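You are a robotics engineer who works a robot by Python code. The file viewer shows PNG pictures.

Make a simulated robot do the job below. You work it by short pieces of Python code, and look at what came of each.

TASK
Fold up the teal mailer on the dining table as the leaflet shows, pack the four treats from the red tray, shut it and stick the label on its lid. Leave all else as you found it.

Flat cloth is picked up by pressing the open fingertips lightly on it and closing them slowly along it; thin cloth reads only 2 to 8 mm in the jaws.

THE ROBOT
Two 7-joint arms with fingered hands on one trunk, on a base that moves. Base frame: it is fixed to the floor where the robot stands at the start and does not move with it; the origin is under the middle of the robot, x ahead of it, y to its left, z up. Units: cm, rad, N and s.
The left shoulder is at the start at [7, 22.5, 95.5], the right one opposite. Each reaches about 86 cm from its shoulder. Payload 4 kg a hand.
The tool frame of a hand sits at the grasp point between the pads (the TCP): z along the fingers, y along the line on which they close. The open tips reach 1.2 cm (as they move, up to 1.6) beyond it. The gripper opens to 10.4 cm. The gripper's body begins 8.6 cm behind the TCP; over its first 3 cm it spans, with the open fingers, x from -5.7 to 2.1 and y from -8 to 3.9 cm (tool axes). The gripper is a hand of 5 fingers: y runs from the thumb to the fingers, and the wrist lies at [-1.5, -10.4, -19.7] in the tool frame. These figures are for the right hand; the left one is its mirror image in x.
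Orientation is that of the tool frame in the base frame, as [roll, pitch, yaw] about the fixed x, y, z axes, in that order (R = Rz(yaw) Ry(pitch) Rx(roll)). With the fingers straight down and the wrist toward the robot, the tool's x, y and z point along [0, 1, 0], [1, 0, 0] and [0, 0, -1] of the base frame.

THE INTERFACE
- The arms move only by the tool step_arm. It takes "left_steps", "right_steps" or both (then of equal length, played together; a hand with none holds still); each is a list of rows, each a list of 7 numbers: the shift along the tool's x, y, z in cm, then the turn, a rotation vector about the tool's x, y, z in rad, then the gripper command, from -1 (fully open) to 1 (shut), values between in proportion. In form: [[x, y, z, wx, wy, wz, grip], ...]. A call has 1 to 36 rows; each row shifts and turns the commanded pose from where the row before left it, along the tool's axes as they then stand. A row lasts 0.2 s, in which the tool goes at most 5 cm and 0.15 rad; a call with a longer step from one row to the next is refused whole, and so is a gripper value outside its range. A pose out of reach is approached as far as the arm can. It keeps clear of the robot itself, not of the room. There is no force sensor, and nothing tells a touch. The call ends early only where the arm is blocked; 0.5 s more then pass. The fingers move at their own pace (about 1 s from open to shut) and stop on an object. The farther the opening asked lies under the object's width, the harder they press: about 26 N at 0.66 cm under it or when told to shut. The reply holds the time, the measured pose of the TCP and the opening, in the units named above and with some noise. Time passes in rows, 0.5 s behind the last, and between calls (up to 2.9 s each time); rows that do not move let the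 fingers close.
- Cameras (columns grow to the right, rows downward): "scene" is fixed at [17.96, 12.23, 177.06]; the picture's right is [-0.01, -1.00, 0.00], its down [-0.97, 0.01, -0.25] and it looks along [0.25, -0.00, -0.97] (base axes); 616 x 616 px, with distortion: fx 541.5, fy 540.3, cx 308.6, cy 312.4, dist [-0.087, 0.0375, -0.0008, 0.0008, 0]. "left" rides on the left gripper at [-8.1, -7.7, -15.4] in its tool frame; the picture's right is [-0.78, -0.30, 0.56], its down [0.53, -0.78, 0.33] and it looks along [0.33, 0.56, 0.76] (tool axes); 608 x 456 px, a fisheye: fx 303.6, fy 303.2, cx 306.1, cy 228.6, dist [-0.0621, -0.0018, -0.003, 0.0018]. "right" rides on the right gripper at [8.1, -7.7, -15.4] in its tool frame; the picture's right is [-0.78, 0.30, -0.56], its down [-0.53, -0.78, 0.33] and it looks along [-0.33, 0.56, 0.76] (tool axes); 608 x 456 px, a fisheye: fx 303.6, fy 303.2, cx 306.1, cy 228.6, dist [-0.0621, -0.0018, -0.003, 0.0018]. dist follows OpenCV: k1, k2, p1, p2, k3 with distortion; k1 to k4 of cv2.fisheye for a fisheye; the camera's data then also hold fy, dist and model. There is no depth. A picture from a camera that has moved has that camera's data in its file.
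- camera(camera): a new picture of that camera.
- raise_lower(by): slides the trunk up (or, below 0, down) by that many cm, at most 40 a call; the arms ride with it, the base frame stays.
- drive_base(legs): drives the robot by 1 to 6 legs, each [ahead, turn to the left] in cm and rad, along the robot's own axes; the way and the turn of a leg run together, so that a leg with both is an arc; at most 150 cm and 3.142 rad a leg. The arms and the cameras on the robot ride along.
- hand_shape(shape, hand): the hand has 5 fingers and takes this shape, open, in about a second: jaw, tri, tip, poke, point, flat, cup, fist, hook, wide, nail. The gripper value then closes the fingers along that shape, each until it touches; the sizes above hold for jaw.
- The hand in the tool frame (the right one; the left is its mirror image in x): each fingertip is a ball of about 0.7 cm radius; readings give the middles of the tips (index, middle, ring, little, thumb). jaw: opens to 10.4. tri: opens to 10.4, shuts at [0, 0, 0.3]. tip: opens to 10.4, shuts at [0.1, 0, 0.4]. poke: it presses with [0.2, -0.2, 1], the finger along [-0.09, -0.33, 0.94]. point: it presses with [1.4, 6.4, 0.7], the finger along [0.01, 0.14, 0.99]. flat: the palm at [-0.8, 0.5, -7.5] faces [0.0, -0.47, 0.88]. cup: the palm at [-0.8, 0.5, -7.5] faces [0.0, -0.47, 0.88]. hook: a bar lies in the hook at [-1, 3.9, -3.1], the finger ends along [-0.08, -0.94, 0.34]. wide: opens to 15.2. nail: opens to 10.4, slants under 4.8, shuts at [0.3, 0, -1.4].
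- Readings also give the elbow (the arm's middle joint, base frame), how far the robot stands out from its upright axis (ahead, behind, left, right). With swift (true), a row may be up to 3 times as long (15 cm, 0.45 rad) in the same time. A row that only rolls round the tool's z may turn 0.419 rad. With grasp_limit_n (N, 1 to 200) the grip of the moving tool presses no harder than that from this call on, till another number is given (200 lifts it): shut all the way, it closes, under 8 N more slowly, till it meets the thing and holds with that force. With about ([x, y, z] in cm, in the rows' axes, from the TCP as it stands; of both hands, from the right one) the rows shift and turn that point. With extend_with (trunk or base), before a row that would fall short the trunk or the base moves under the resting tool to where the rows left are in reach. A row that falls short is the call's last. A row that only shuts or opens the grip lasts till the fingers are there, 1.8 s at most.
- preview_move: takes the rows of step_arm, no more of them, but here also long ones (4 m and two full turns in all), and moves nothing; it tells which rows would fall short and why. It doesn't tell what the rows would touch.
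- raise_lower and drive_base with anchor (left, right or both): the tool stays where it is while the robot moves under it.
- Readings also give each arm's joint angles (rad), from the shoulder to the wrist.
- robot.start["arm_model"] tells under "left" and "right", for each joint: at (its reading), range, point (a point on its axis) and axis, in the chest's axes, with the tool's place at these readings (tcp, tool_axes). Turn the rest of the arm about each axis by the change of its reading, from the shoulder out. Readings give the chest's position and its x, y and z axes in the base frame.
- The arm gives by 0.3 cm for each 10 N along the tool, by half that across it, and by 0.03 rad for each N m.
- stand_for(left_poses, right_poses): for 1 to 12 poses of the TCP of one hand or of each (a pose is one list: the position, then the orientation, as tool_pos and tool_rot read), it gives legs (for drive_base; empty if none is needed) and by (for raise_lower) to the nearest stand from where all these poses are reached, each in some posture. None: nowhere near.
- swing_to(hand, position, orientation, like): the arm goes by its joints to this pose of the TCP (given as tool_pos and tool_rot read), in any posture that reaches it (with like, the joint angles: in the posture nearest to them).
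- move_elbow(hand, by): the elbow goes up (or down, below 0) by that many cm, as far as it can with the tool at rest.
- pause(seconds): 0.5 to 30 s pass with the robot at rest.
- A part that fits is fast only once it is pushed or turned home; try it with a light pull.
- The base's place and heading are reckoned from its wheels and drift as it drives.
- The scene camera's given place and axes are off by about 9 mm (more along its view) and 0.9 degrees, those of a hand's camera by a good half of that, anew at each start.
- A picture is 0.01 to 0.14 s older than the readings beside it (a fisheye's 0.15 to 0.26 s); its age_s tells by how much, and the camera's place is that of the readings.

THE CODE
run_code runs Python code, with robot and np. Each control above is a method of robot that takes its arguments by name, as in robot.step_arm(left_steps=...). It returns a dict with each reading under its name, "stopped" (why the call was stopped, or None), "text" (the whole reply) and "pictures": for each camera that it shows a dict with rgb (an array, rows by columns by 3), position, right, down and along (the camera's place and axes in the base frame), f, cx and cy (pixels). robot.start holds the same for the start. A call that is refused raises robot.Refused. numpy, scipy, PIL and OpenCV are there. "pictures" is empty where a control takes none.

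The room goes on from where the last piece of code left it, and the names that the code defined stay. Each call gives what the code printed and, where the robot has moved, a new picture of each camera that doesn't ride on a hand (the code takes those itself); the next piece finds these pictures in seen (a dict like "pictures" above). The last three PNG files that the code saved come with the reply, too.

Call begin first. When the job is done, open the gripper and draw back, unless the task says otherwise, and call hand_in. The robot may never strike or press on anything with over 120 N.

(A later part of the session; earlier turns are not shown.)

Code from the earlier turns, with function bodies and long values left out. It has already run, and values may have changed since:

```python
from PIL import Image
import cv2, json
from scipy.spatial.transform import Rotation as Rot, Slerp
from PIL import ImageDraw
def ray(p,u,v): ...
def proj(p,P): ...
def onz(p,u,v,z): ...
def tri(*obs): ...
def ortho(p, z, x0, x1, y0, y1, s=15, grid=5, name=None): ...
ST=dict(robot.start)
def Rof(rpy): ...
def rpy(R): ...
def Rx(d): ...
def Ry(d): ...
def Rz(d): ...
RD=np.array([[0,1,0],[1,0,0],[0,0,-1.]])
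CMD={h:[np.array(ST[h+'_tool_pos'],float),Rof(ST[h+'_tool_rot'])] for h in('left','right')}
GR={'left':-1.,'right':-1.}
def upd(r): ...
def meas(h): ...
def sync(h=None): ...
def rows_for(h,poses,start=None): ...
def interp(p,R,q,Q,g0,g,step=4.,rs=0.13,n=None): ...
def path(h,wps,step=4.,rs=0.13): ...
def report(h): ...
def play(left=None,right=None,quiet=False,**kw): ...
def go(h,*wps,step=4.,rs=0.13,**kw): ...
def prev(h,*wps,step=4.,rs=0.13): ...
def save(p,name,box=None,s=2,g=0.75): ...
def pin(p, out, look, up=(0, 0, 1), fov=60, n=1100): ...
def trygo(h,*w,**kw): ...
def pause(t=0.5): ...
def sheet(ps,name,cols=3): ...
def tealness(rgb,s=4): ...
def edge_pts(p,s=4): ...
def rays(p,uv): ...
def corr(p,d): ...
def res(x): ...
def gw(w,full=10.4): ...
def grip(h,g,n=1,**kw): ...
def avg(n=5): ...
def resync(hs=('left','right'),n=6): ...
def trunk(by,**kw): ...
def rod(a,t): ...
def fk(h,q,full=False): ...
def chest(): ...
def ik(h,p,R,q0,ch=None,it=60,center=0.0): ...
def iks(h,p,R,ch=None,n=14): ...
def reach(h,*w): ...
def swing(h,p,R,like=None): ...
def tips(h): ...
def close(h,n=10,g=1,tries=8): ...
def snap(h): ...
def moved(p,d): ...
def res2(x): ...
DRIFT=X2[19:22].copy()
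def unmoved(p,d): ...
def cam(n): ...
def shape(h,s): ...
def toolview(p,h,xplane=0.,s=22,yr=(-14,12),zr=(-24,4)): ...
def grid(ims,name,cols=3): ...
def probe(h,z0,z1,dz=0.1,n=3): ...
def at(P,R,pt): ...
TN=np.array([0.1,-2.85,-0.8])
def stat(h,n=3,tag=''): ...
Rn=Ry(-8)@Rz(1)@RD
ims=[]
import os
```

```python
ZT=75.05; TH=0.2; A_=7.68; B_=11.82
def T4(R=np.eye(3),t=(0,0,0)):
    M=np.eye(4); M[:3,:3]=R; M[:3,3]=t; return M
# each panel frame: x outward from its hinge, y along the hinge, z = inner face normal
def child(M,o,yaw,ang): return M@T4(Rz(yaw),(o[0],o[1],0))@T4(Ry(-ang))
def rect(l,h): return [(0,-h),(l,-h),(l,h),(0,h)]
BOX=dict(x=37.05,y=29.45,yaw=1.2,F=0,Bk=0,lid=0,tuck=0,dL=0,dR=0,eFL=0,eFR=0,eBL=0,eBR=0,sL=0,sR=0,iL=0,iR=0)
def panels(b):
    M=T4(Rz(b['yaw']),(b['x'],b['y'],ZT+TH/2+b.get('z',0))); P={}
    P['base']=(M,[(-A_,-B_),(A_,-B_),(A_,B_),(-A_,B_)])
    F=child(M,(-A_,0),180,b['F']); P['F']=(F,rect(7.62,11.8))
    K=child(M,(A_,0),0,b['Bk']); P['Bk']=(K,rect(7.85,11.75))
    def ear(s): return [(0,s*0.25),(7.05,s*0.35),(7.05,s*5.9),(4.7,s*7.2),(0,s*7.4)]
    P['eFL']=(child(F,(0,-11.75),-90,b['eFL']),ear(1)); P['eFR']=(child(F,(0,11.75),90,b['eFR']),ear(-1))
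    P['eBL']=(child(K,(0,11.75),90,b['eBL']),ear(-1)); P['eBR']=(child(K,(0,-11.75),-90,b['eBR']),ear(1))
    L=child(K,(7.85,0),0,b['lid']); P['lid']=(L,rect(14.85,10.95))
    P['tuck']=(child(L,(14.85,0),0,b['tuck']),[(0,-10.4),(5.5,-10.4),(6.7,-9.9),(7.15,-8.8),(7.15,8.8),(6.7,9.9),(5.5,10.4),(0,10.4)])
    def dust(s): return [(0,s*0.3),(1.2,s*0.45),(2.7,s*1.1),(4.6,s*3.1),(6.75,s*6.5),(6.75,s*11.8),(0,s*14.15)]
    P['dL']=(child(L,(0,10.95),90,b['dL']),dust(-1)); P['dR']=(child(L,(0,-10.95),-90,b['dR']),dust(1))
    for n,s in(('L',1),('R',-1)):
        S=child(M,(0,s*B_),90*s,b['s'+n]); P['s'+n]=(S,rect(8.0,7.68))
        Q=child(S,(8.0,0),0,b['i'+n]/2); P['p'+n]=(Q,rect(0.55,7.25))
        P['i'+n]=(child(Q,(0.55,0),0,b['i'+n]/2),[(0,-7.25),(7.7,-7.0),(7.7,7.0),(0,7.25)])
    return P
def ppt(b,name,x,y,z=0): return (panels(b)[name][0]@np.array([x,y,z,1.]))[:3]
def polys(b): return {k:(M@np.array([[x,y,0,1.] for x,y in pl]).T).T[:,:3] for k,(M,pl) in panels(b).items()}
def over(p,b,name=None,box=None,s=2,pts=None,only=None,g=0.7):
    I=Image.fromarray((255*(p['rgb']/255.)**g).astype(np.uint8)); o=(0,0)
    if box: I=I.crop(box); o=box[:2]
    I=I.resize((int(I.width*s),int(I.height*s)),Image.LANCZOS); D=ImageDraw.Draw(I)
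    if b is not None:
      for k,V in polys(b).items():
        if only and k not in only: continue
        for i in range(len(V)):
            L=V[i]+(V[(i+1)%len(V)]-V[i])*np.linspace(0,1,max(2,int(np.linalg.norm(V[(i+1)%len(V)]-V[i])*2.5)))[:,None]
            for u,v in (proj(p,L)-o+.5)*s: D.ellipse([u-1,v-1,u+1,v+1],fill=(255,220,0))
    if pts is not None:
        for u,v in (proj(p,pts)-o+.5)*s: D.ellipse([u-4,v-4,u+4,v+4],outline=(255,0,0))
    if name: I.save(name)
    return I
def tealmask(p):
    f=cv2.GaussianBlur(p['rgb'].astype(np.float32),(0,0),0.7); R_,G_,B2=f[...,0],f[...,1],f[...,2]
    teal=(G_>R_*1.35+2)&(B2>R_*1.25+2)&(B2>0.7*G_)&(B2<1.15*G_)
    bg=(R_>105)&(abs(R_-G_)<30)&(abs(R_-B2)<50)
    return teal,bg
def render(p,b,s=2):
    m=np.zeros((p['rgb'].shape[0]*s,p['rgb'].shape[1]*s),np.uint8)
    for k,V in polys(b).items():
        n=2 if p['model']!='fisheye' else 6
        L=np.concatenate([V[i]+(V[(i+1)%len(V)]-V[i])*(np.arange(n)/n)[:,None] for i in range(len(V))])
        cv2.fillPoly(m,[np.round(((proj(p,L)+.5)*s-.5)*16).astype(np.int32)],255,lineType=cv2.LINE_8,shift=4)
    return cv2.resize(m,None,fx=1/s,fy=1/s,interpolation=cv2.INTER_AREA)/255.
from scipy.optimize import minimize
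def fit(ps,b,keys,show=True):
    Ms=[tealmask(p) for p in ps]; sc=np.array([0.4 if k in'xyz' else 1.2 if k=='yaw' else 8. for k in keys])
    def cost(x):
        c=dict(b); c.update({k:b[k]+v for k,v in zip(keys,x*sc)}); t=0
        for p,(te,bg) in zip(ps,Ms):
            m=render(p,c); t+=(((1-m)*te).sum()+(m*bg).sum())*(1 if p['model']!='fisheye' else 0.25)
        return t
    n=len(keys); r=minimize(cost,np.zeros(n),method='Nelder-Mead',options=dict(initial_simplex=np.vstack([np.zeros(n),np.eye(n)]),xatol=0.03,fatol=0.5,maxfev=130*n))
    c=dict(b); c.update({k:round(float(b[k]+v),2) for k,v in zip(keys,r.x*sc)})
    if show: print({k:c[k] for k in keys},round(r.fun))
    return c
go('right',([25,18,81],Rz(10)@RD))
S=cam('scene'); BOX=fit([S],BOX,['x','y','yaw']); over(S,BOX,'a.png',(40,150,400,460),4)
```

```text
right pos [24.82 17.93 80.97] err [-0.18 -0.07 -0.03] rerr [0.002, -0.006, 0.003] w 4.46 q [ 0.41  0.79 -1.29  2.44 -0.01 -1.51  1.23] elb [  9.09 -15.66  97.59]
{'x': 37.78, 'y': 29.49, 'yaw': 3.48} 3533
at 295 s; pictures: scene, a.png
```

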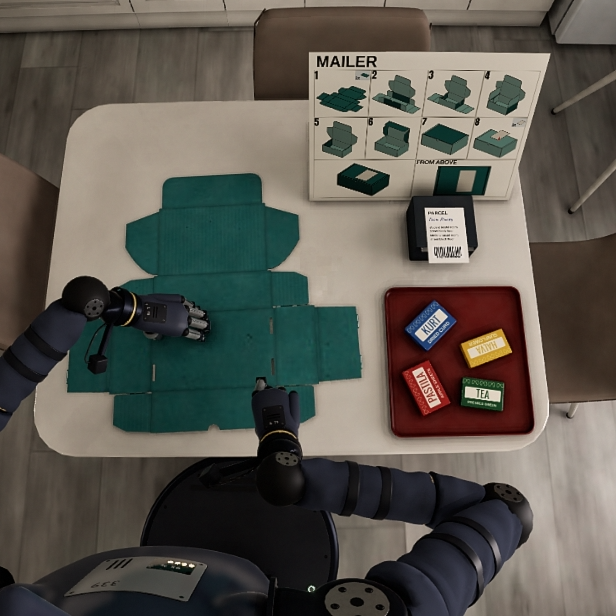

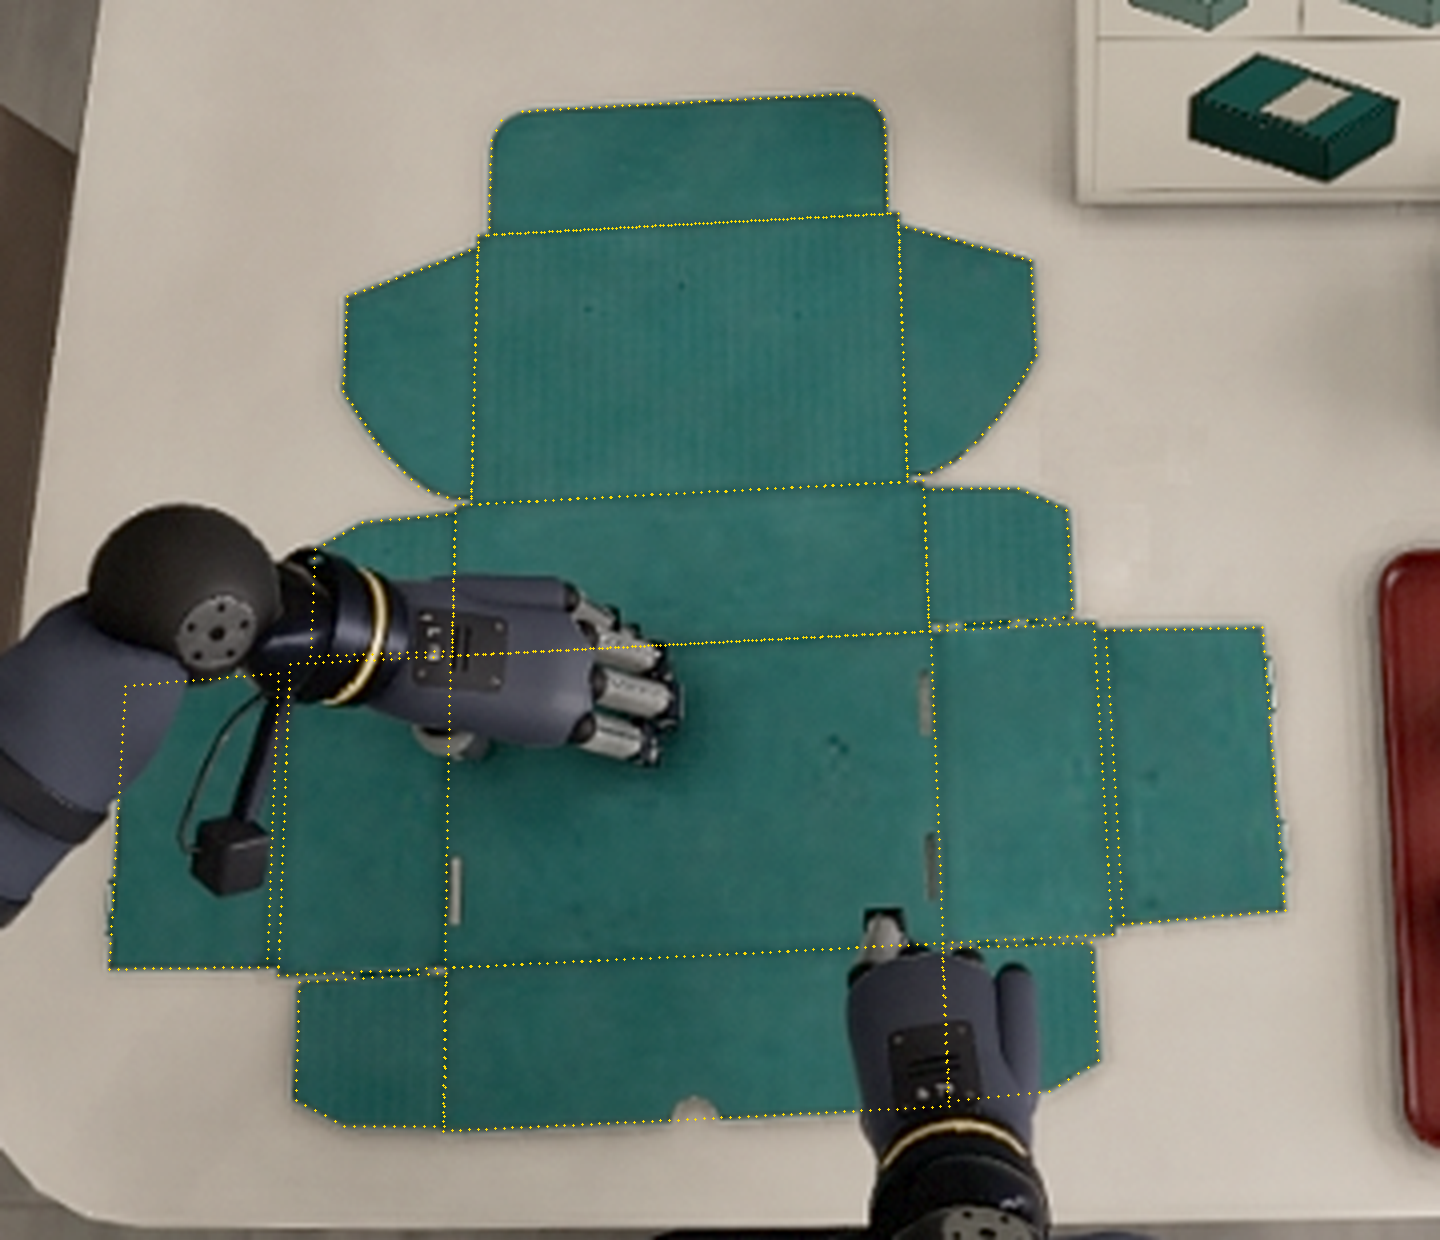

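```python
def bw(u,v,z,b=None):
    b=b or BOX; return Rz(b['yaw'])@np.array([u,v,0.])+[b['x'],b['y'],ZT+z]
def BR(b=None): return Rz((b or BOX)['yaw'])
p0=CMD['left'][0]; go('left',(p0+[0,0,2],None),quiet=True)
RL=BR()@Rz(-90)@RD
go('left',(bw(3.0,-0.5,2.6),RL,-1)); pause(1); print(ST['left_fingertips'])
go('left',(bw(3.0,-0.5,0.7),RL),step=0.6); stat('left')
B2=dict(BOX,yaw=0.0,x=38.5)
go('left',(bw(3.0,-0.5,0.7,B2),BR(B2)@Rz(-90)@RD),step=0.3,rs=0.02); stat('left')
S=cam('scene'); BOX=fit([S],B2,['x','y','yaw'])
```

```text
left pos [40.88 29.02 77.6 ] err [ 0.08 -0.15 -0.05] rerr [-0.001, 0.004, -0.003] w 9.87 q [ 0.63  0.35 -0.88  1.52  1.12 -1.22 -0.76] elb [19.25 60.98 95.05]
[[-0.54, 5.84, 0.38], [1.12, 5.85, 0.4], [2.67, 5.93, 0.05], [4.3, 5.68, -1.91], [0.02, -6.0, 0.2]]
left pos [40.86 29.09 76.31] err [ 0.06 -0.08  0.56] rerr [-0.014, -0.004, -0.004] w 9.78 q [ 0.61  0.34 -0.88  1.49  1.12 -1.18 -0.81] elb [18.78 60.92 94.36]
 left cmd [40.8  29.17 75.75] d [ 0.07 -0.06  0.56] r [-0.018, -0.004, -0.004] idx [-0.54, 5.84, 0.38] th [0.02, -6.0, 0.2]
left pos [41.51 28.81 76.16] err [ 0.01 -0.18  0.41] rerr [-0.02, -0.004, -0.007] w 9.77 q [ 0.64  0.32 -0.88  1.43  1.17 -1.2  -0.9 ] elb [19.68 59.96 95.  ]
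 left cmd [41.5  28.99 75.75] d [ 0.01 -0.21  0.38] r [-0.02, -0.003, -0.008] idx [-0.54, 5.84, 0.38] th [0.03, -5.92, 0.05]
{'x': 37.77, 'y': 29.48, 'yaw': 3.48} 3594
at 303 s; pictures: scene
```

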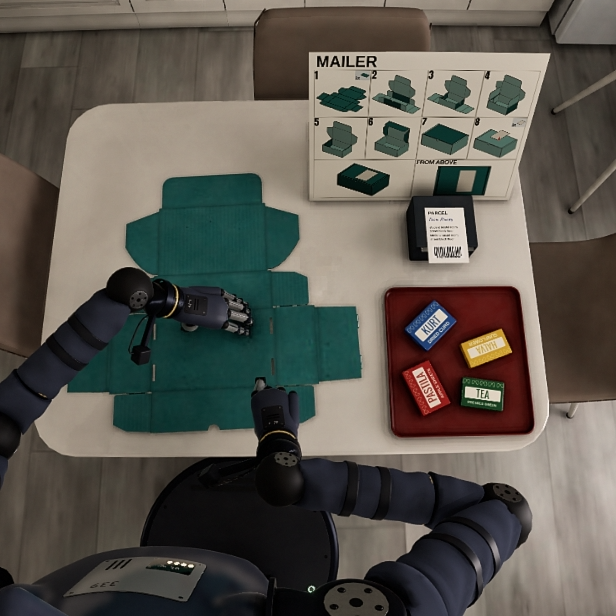

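```python
Rn=BR()@Ry(-8)@RD; v0=-4.0
go('right',(at(bw(-17,v0,2),Rn,TN),Rn),quiet=True)
go('right',(at(bw(-16.9,v0,0.3),Rn,TN),Rn),quiet=True); resync(['right'],n=5)
go('right',(at(bw(-16.7,v0,-0.12),Rn,TN),Rn),quiet=True); stat('right')
for u in (-16.3,-16.0,-15.75,-15.5):
    go('right',(at(bw(u,v0,-0.12),Rn,TN),Rn),quiet=True); stat('right',tag=u)
p=cam('right'); pin(p,'a.png',bw(-15.3,v0+1,0),up=(1,0,0.3),fov=30,n=600)
p=cam('left'); pin(p,'b.png',bw(-14,v0+1,0),fov=30,n=600)
BOX=fit([cam('scene')],BOX,['x','y','yaw'])
```

```text
right bias [-0.34 -0.06 -0.09]
 right cmd [24.28 24.55 74.53] d [ 0.06 -0.14  0.1 ] r [-0.003, 0.003, -0.004] idx [0.11, 2.84, -1.35] th [0.06, -3.0, -1.49]
-16.3 right cmd [24.68 24.58 74.53] d [-0.01 -0.14  0.14] r [-0.003, 0.005, -0.004] idx [0.11, 2.84, -1.35] th [0.04, -2.82, -1.49]
-16.0 right cmd [24.98 24.59 74.53] d [ 0.01 -0.01  0.1 ] r [-0.003, 0.003, -0.004] idx [0.11, 2.84, -1.35] th [0.07, -3.02, -1.5]
-15.75 right cmd [25.23 24.61 74.53] d [-0.15  0.    0.15] r [-0.003, 0.005, -0.004] idx [0.11, 2.84, -1.35] th [0.07, -3.02, -1.5]
-15.5 right cmd [25.48 24.62 74.53] d [-0.13  0.06  0.19] r [-0.003, 0.004, -0.004] idx [0.11, 2.84, -1.35] th [0.14, -2.97, -1.47]
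{'x': 38.02, 'y': 29.41, 'yaw': 3.29} 3583
at 320 s; pictures: scene, a.png, b.png
```

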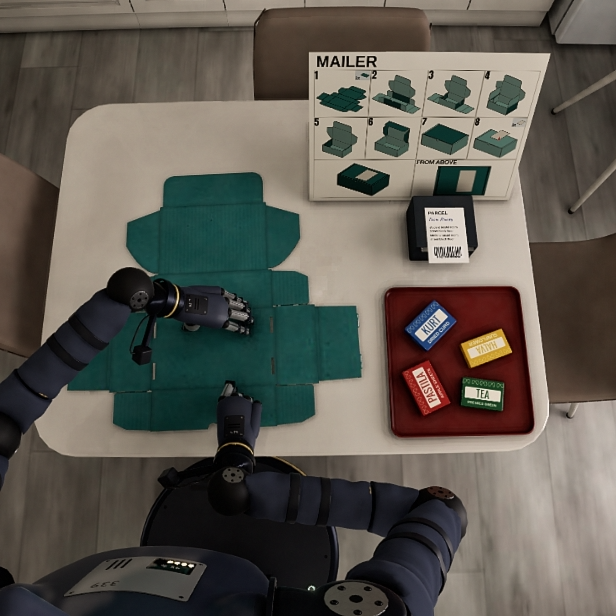

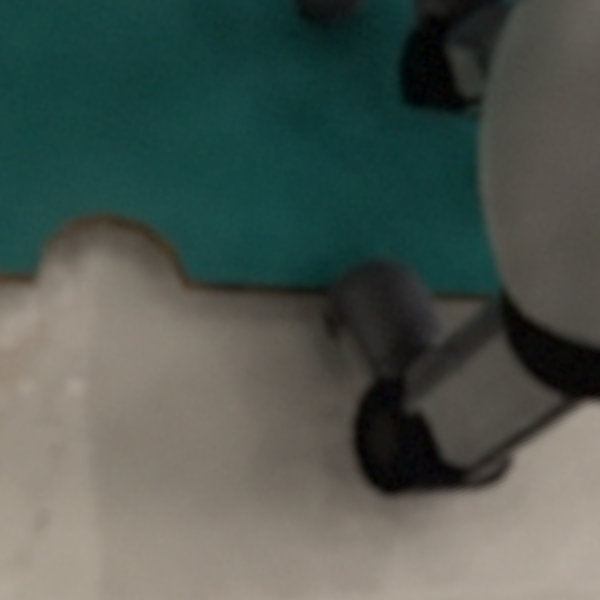

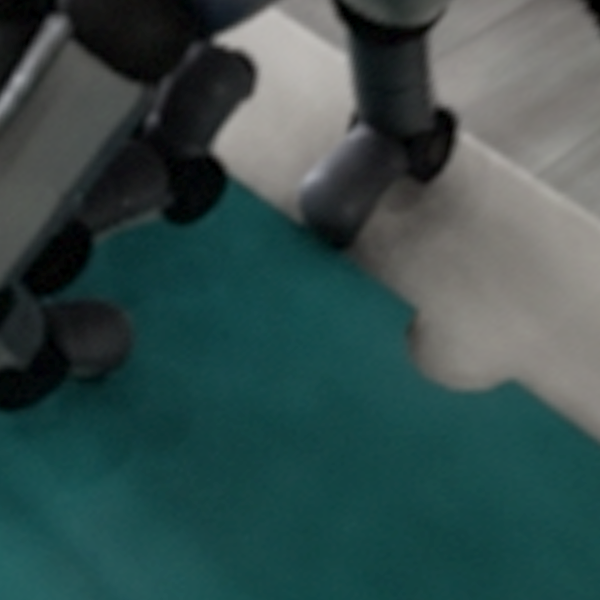

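```python
stat('left'); go('left',(CMD['left'][0]+[0,0,-0.25],None),quiet=True); stat('left')
def arcF(th,rho,off=0.55): return bw(-A_-rho*np.cos(np.radians(th))-off,v0,rho*np.sin(np.radians(th))-0.05)
ps=[(at(arcF(th,7.62-0.25-0.3*min(th,25)/25),Rn,TN),Rn,GR['right']) for th in (0,2,5,9,14,20,26,32,38,44)]
play(right=ps)
save(cam('right'),'a.png'); save(cam('left'),'b.png')
```

```text
left cmd [41.5  28.99 75.75] d [ 0.21 -0.2   0.47] r [-0.018, -0.008, -0.0] idx [-0.54, 5.84, 0.38] th [-0.15, -6.0, 0.06]
 left cmd [41.5  28.99 75.5 ] d [ 0.23 -0.23  0.66] r [-0.025, -0.009, 0.001] idx [-0.54, 5.84, 0.38] th [0.01, -5.97, 0.03]
right pos [27.9  24.76 79.55] err [0.01 0.03 0.03] rerr [-0.003, 0.003, -0.004] w 4.44 q [ 0.39  0.5  -1.35  2.24 -0.26 -1.63  1.29] elb [11.09 -8.   92.77]
at 327 s; pictures: scene, a.png, b.png
```

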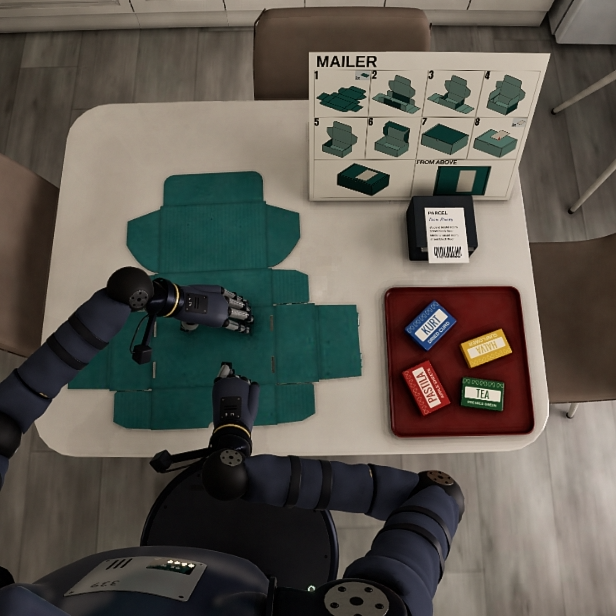

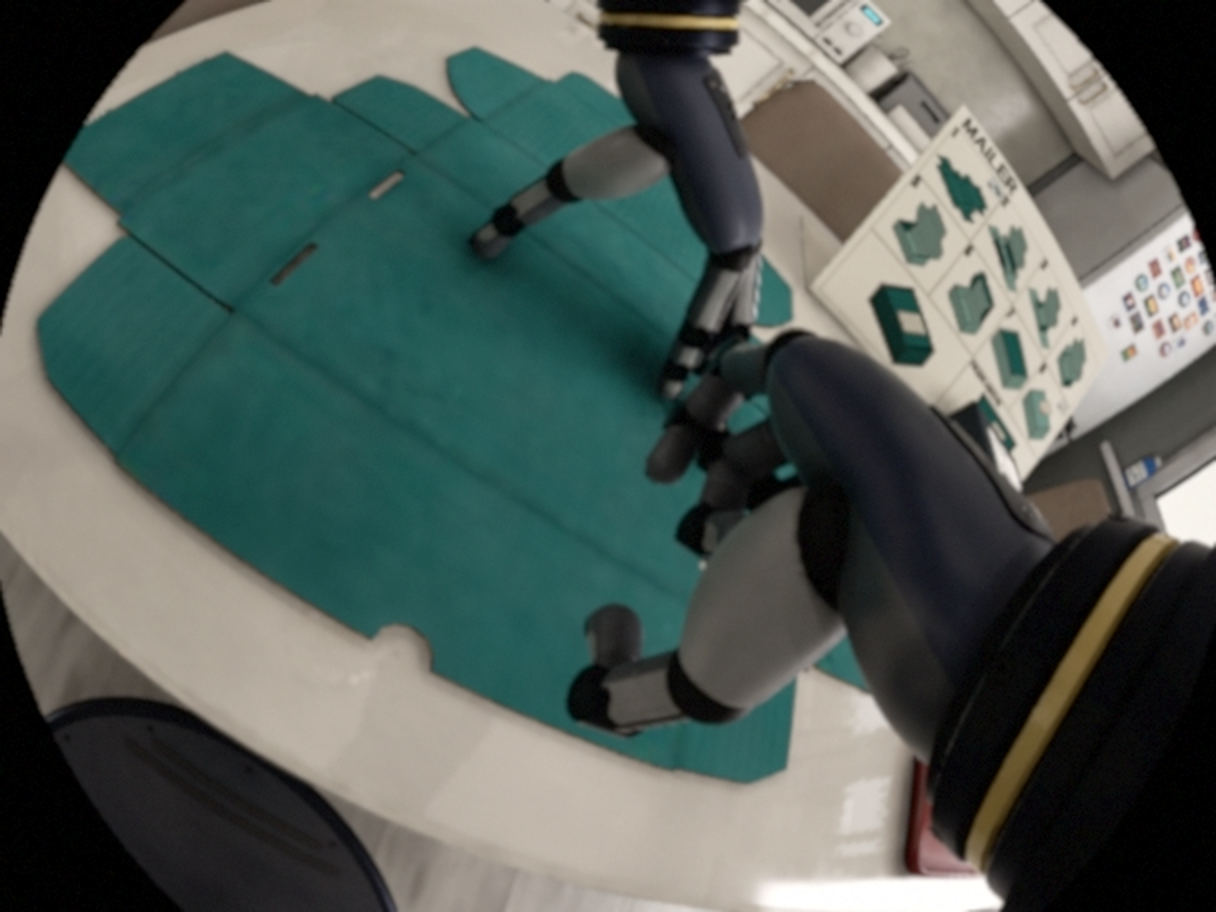

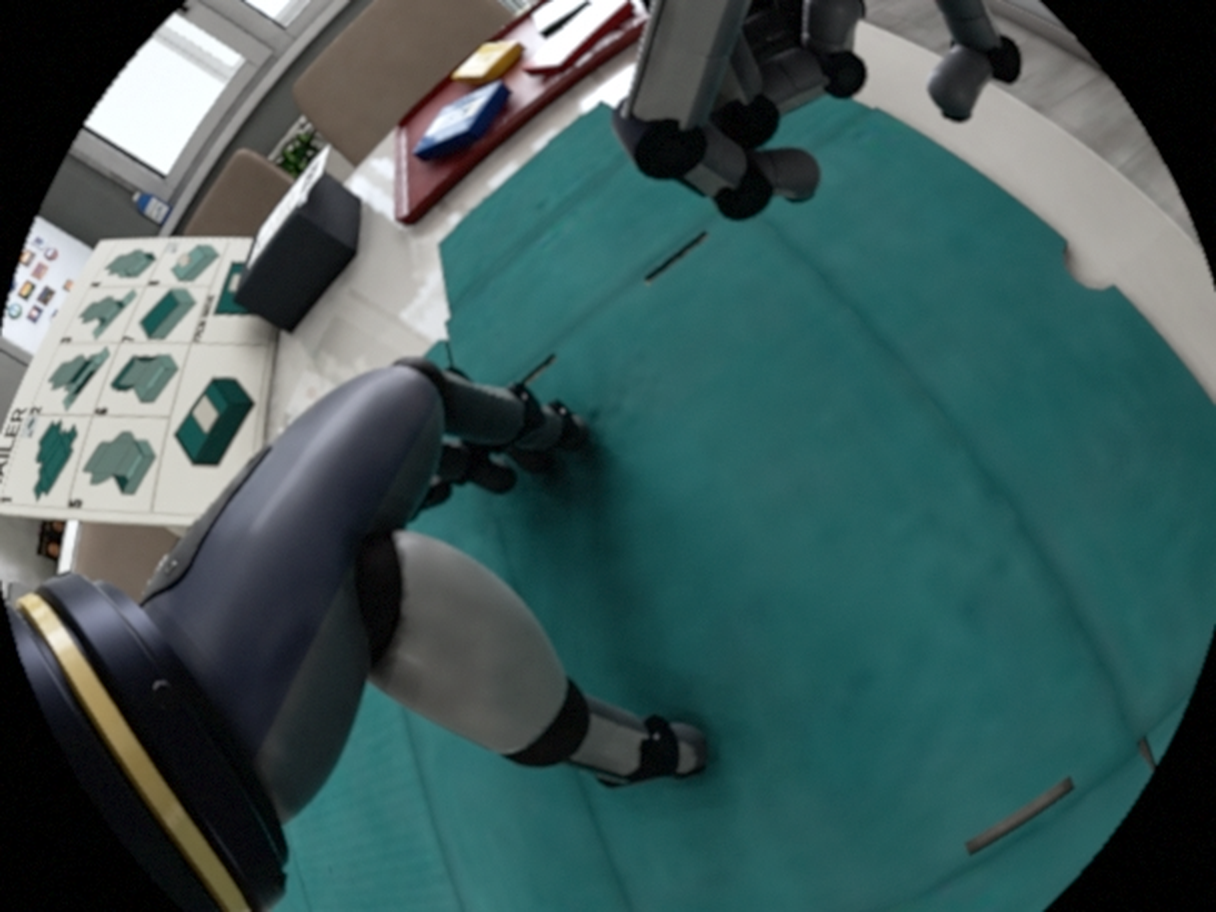

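```python
S=cam('scene'); pr=cam('right'); pl=cam('left'); BOX=fit([S,pr,pl],BOX,['x','y','yaw','F'])
pin(pr,'a.png',bw(-15.3,2,0),up=(1,0,0.3),fov=50,n=1000)
q=pin(pl,'b.png',tips('right')[4],fov=25,n=800); over(q,None,'b.png',s=1,pts=tips('right')[[0,4]],g=1)
```

```text
{'x': 38.21, 'y': 29.41, 'yaw': 3.3, 'F': -0.63} 4719
at 330 s; pictures: a.png, b.png
```

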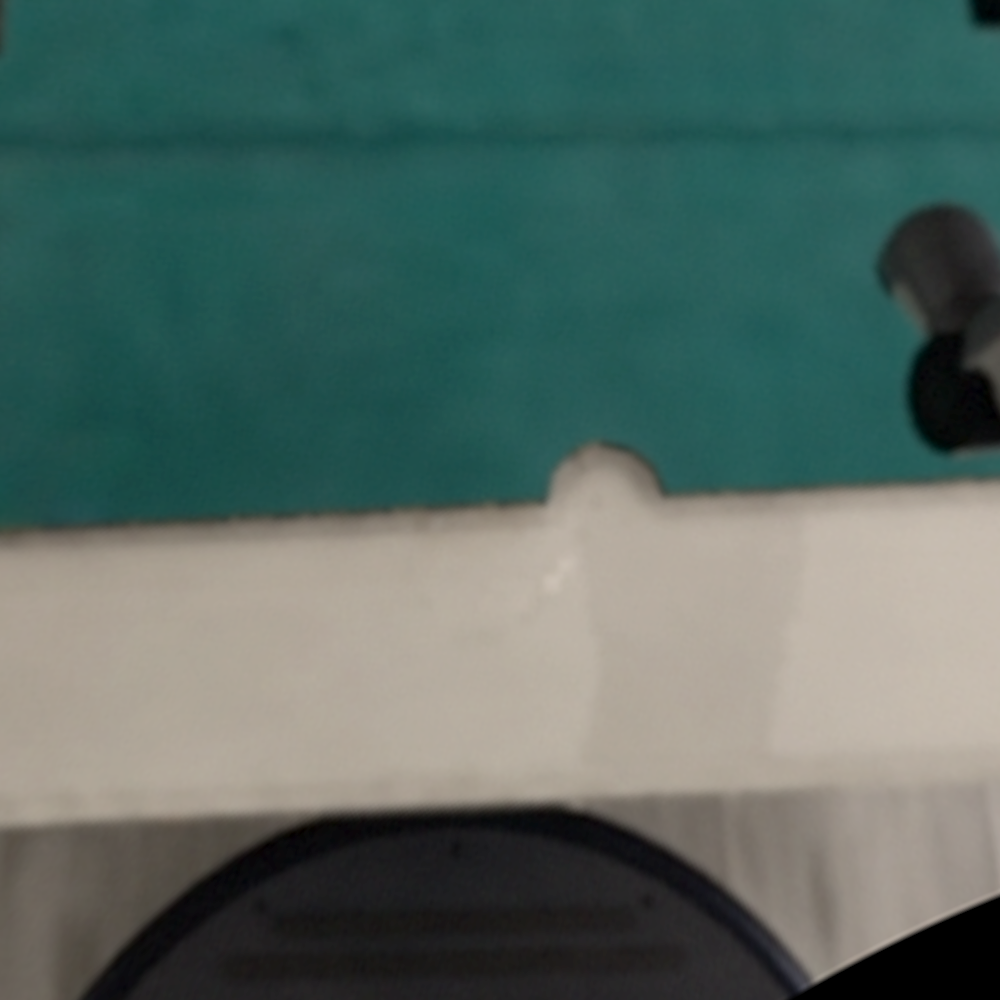

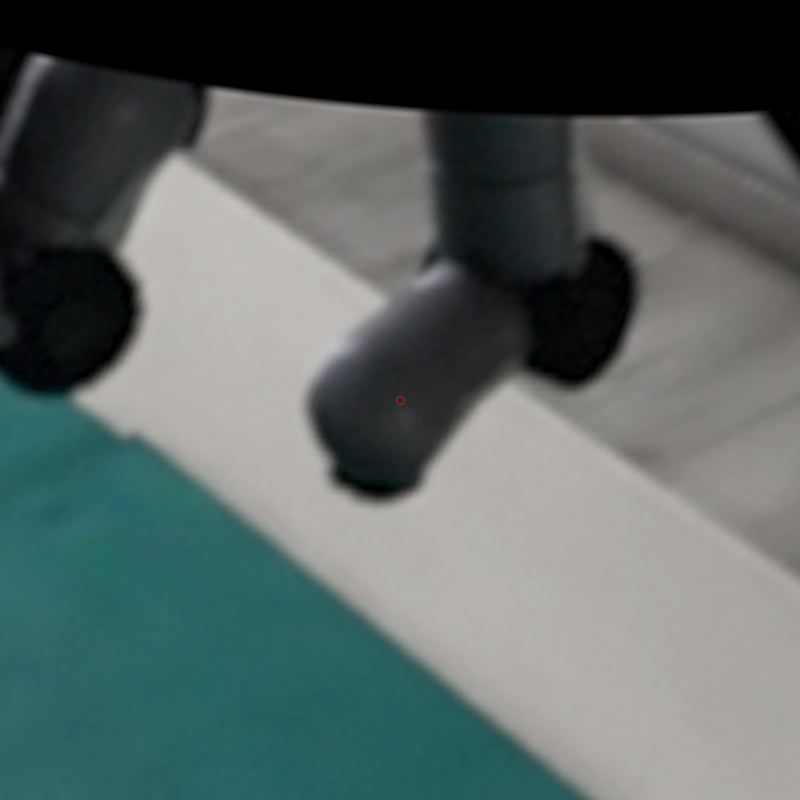

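```python
BOX['F']=0
Rn=BR()@Ry(-2.5)@RD; v0=-3.0
go('right',(at(bw(-17,v0,2),Rn,TN),Rn),quiet=True)
go('right',(at(bw(-16.7,v0,0.3),Rn,TN),Rn),quiet=True); resync(['right'],n=5)
go('right',(at(bw(-16.5,v0,-0.35),Rn,TN),Rn),quiet=True); stat('right'); print(tips('right')[[0,4]])
ims=[]
def peek(h,P,fov=25,n=500,up=(0,0,1)):
    q=pin(cam(h),'_t.png',P,up=up,fov=fov,n=n); os.remove('_t.png'); return Image.fromarray(q['rgb'])
for u,z in ((-15.9,-.35),(-15.5,-.35),(-15.1,-.35),(-15.0,0.1),(-15.0,0.4),(-14.9,0.9)):
    go('right',(at(bw(u,v0,z),Rn,TN),Rn),quiet=True); stat('right',n=2,tag=(u,z)); ims.append(peek('left',bw(-15,v0+0.5,0.3)))
grid(ims,'a.png'); BOX=fit([cam('scene')],BOX,['x','y','yaw'])
```

```text
right bias [ 0.18 -0.14 -0.01]
 right cmd [24.79 25.53 74.03] d [0.09 0.1  0.35] r [0.005, -0.005, -0.003] idx [0.15, 2.88, -1.42] th [0.08, -3.04, -1.52]
[[27.66 25.92 75.93]
 [21.75 25.53 75.74]]
(-15.9, -0.35) right cmd [25.39 25.57 74.03] d [-0.09  0.16  0.42] r [0.005, -0.006, 0.0] idx [0.15, 3.05, -1.39] th [0.08, -3.04, -1.52]
(-15.5, -0.35) right cmd [25.79 25.59 74.03] d [-0.33  0.2   0.54] r [0.001, -0.007, 0.004] idx [0.06, 2.82, -1.37] th [0.04, -2.99, -1.59]
(-15.1, -0.35) right cmd [26.19 25.61 74.03] d [-0.53  0.3   0.46] r [0.001, -0.002, 0.004] idx [0.06, 2.82, -1.37] th [0.04, -2.99, -1.59]
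(-15.0, 0.1) right cmd [26.29 25.62 74.48] d [-0.14  0.12  0.12] r [-0.001, 0.006, 0.002] idx [0.13, 2.95, -1.34] th [0.06, -3.12, -1.37]
(-15.0, 0.4) right cmd [26.29 25.62 74.78] d [-0.4   0.24 -0.07] r [-0.001, 0.007, 0.002] idx [0.13, 2.95, -1.34] th [0.05, -2.95, -1.5]
(-14.9, 0.9) right cmd [26.39 25.62 75.28] d [-0.43  0.16 -0.18] r [-0.003, 0.007, 0.002] idx [0.13, 2.95, -1.34] th [0.05, -2.95, -1.5]
{'x': 38.78, 'y': 29.43, 'yaw': 2.95} 3502
at 354 s; pictures: scene, a.png
```

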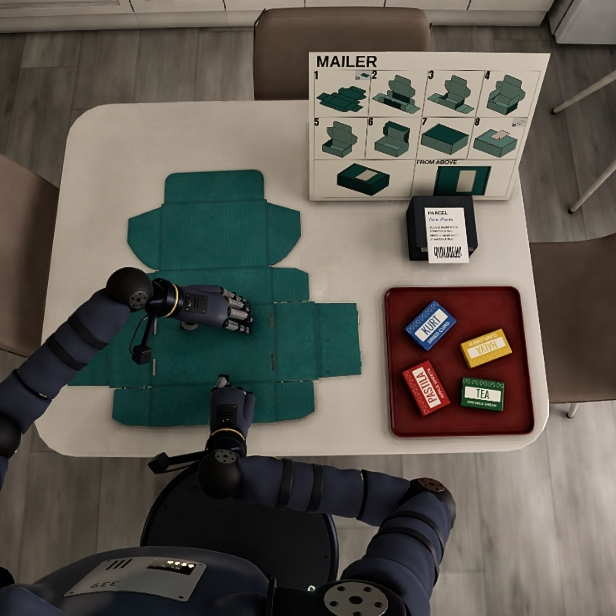

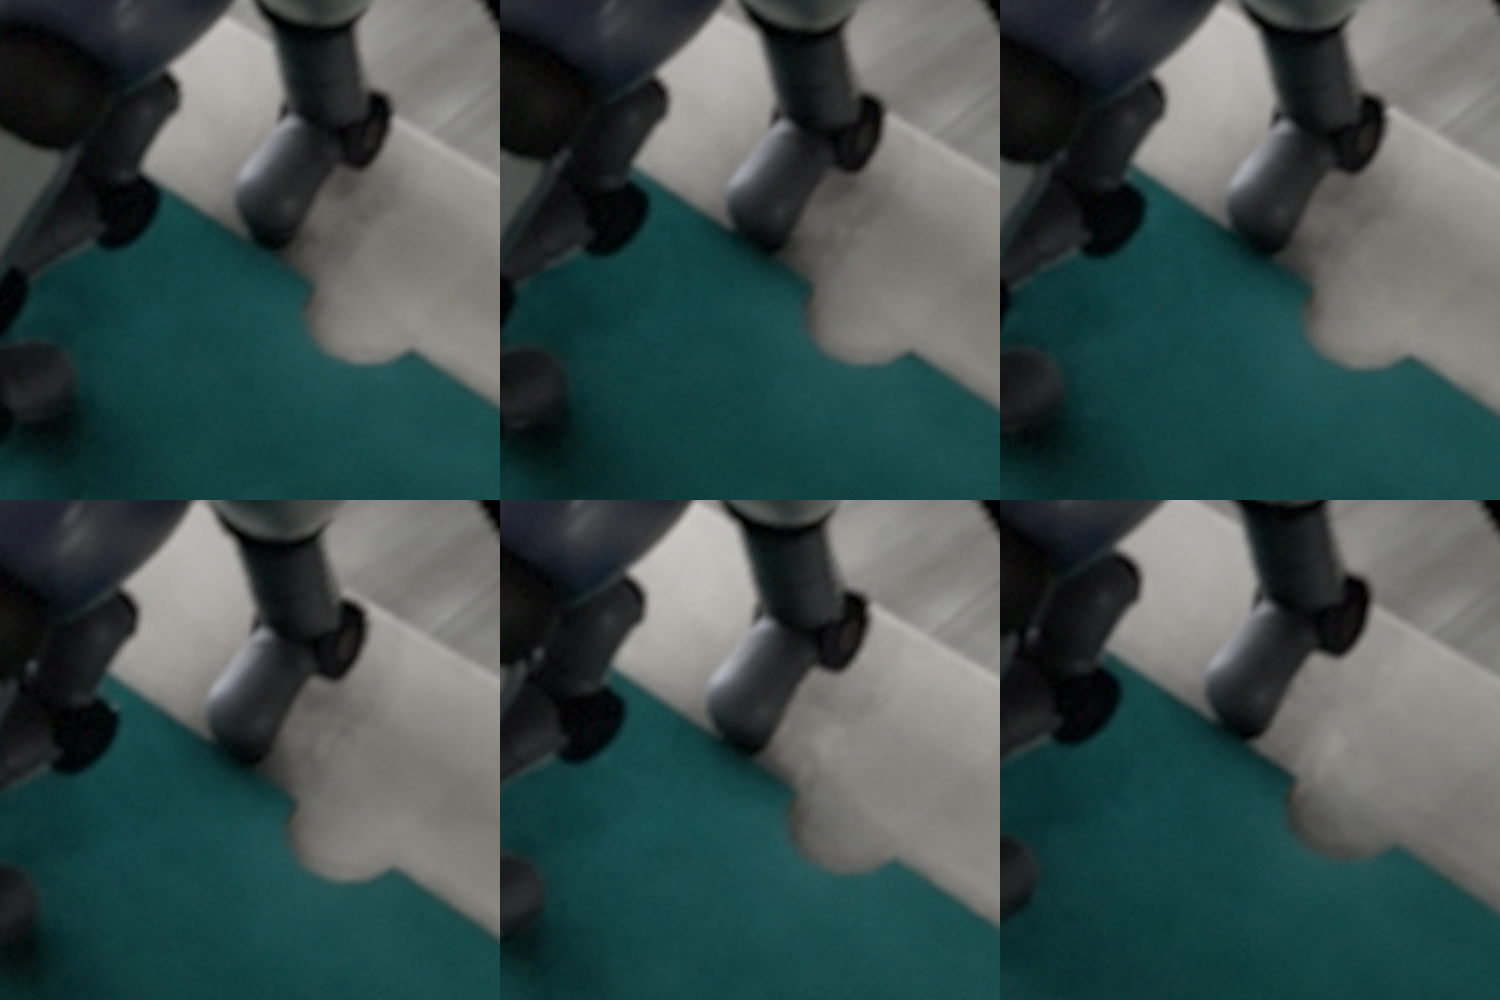

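```python
B0=dict(BOX,x=38.21,y=29.41,yaw=3.3); ims=[]
def arcN(th,rho): return bw(-A_+0.55-0.65-rho*np.cos(np.radians(th)),v0,rho*np.sin(np.radians(th))+0.0,B0)
for th in (11,16,22,30,40,50):
    go('right',(at(arcN(th,7.15),Rn,TN),Rn),step=0.35,quiet=True); stat('right',n=1,tag=th); ims.append(peek('left',arcN(th,6.5),fov=40))
grid(ims,'a.png'); S=cam('scene'); pr=cam('right'); pl=cam('left'); BOX=fit([S,pr,pl],dict(BOX,F=40),['x','y','yaw','F']); over(pr,BOX,'b.png')
```

```text
11 right cmd [26.49 25.63 75.74] d [-0.51  0.28 -0.02] r [-0.001, 0.007, 0.002] idx [0.13, 2.95, -1.34] th [0.05, -2.95, -1.5]
16 right cmd [26.64 25.64 76.35] d [-0.39  0.37 -0.03] r [-0.001, 0.007, 0.004] idx [0.13, 2.95, -1.34] th [0.05, -2.95, -1.5]
22 right cmd [26.88 25.65 77.05] d [-0.08  0.15  0.02] r [-0.0, 0.002, -0.0] idx [0.13, 2.95, -1.34] th [0.05, -2.95, -1.5]
30 right cmd [27.32 25.68 77.95] d [-0.03  0.22  0.11] r [-0.0, 0.002, -0.0] idx [0.13, 2.95, -1.34] th [0.05, -2.95, -1.5]
40 right cmd [28.03 25.72 78.97] d [ 0.09  0.23 -0.02] r [-0.0, 0.002, -0.0] idx [0.13, 2.95, -1.34] th [0.05, -2.95, -1.5]
50 right cmd [28.91 25.77 79.85] d [-0.    0.16  0.15] r [-0.0, 0.002, -0.0] idx [0.13, 2.95, -1.34] th [0.05, -2.95, -1.5]
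{'x': 38.73, 'y': 29.46, 'yaw': 2.56, 'F': 0.34} 4653
at 370 s; pictures: scene, a.png, b.png
```

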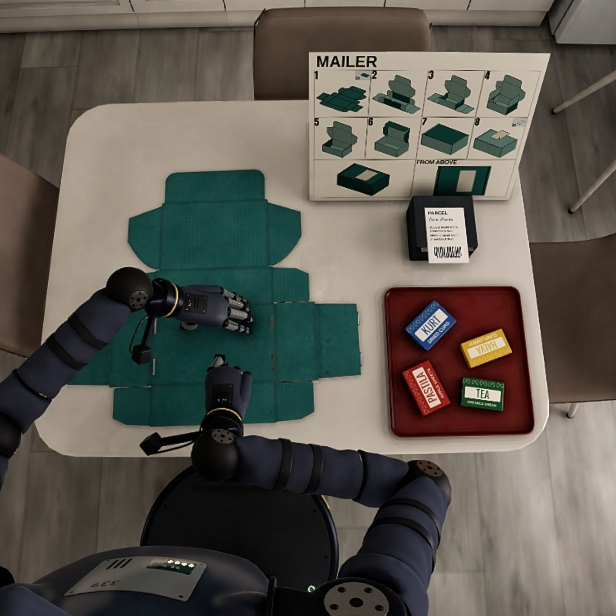

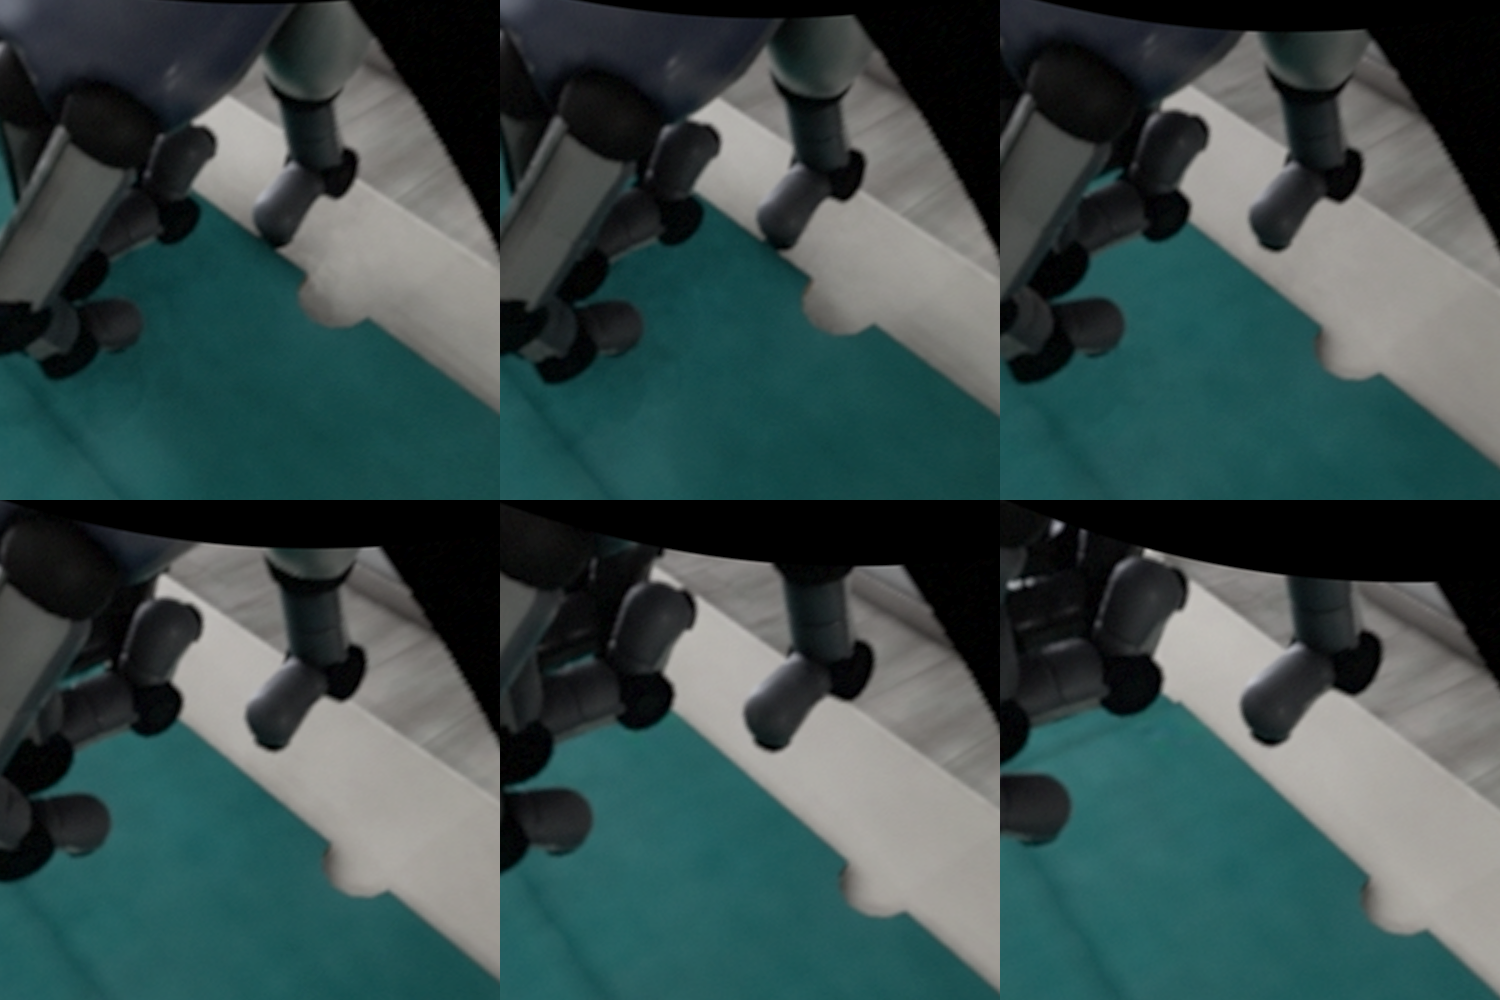

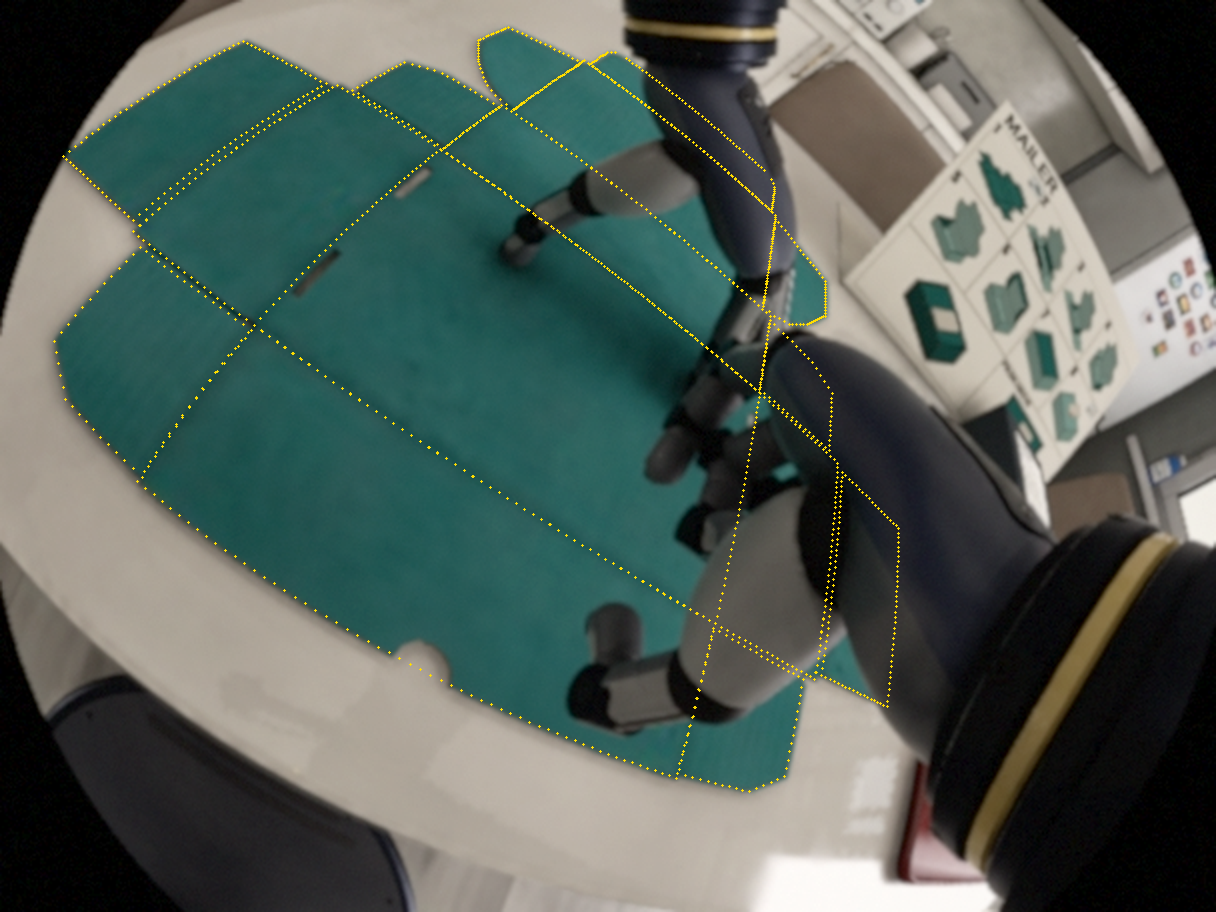

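```python
BOX['F']=0
go('left',(CMD['left'][0]+[0,0,5],None),step=2,quiet=True)
play(left=path('left',[([44,52,86],Rz(-20)@RD)]),right=path('right',[([34,16,82],RD),([44,7,86],Rz(20)@RD)]))
shape('left','nail'); pause(1.5); grip('left',gw(4.4),n=2,grasp_limit_n=200)
def drive(d):
    r=upd(robot.drive_base(legs=[[d,0]])); print('drive',r['stopped'],ST['robot x, y, heading']); resync(n=5)
drive(-13)
play(left=path('left',[([44,50,88],Rz(-30)@RD)]),right=path('right',[([44,9,88],Rz(30)@RD)]))
def redrift(keys=('x','y','yaw')):
    global DRIFT,BOX
    pause(); a=fit([cam('left'),cam('right')],BOX,list(keys)); s=fit([cam('scene')],a,list(keys))
    print('scene-hand',s['x']-a['x'],s['y']-a['y'],s['yaw']-a['yaw']); return a,s
a,s=redrift()
```

```text
left pos [44.11 51.9  85.96] err [ 0.11 -0.1  -0.04] rerr [-0.002, -0.003, -0.002] w 10.39 q [ 0.36  0.79 -0.46  1.99  0.71 -1.25  0.31] elb [10.22 74.28 97.9 ]
right pos [44.1   7.18 86.15] err [0.1  0.18 0.15] rerr [0.001, -0.0, -0.003] w 4.33 q [ 0.7   0.97 -0.94  1.99  0.77 -1.06  0.58] elb [ 12.8  -19.73 105.05]
left nail 9.69 [[0.0, 5.92, 0.18], [0.9, -0.28, -4.18], [2.53, -0.73, -5.12], [3.69, -0.85, -5.55], [-0.11, -6.01, 0.26]] None
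left pos [44.12 51.89 85.96] err [ 0.12 -0.11 -0.04] rerr [-0.002, -0.003, -0.002] w 4.38 q [ 0.36  0.79 -0.46  1.99  0.71 -1.25  0.31] elb [10.22 74.28 97.9 ]
drive None [-20.41, 29.19, -0.015]
left bias [-12.89   0.1   -0.11]
right bias [-13.04   0.37   0.16]
left pos [43.98 50.   87.97] err [-0.02  0.   -0.03] rerr [-0.003, -0.0, 0.005] w 4.37 q [ 0.76  0.55 -0.58  1.44  0.87 -1.22 -0.09] elb [  8.14  67.8  100.21]
right pos [43.95  9.01 88.07] err [-0.05  0.01  0.07] rerr [-0.001, 0.001, 0.003] w 4.33 q [ 0.96  0.67 -0.96  1.42  1.05 -1.04  0.05] elb [  8.9 -12.3 105.5]
{'x': 38.87, 'y': 29.64, 'yaw': 2.7} 684
{'x': 38.82, 'y': 29.45, 'yaw': 2.52} 3395
scene-hand -0.04999999999999716 -0.19000000000000128 -0.18000000000000016
at 387 s; pictures: scene
```

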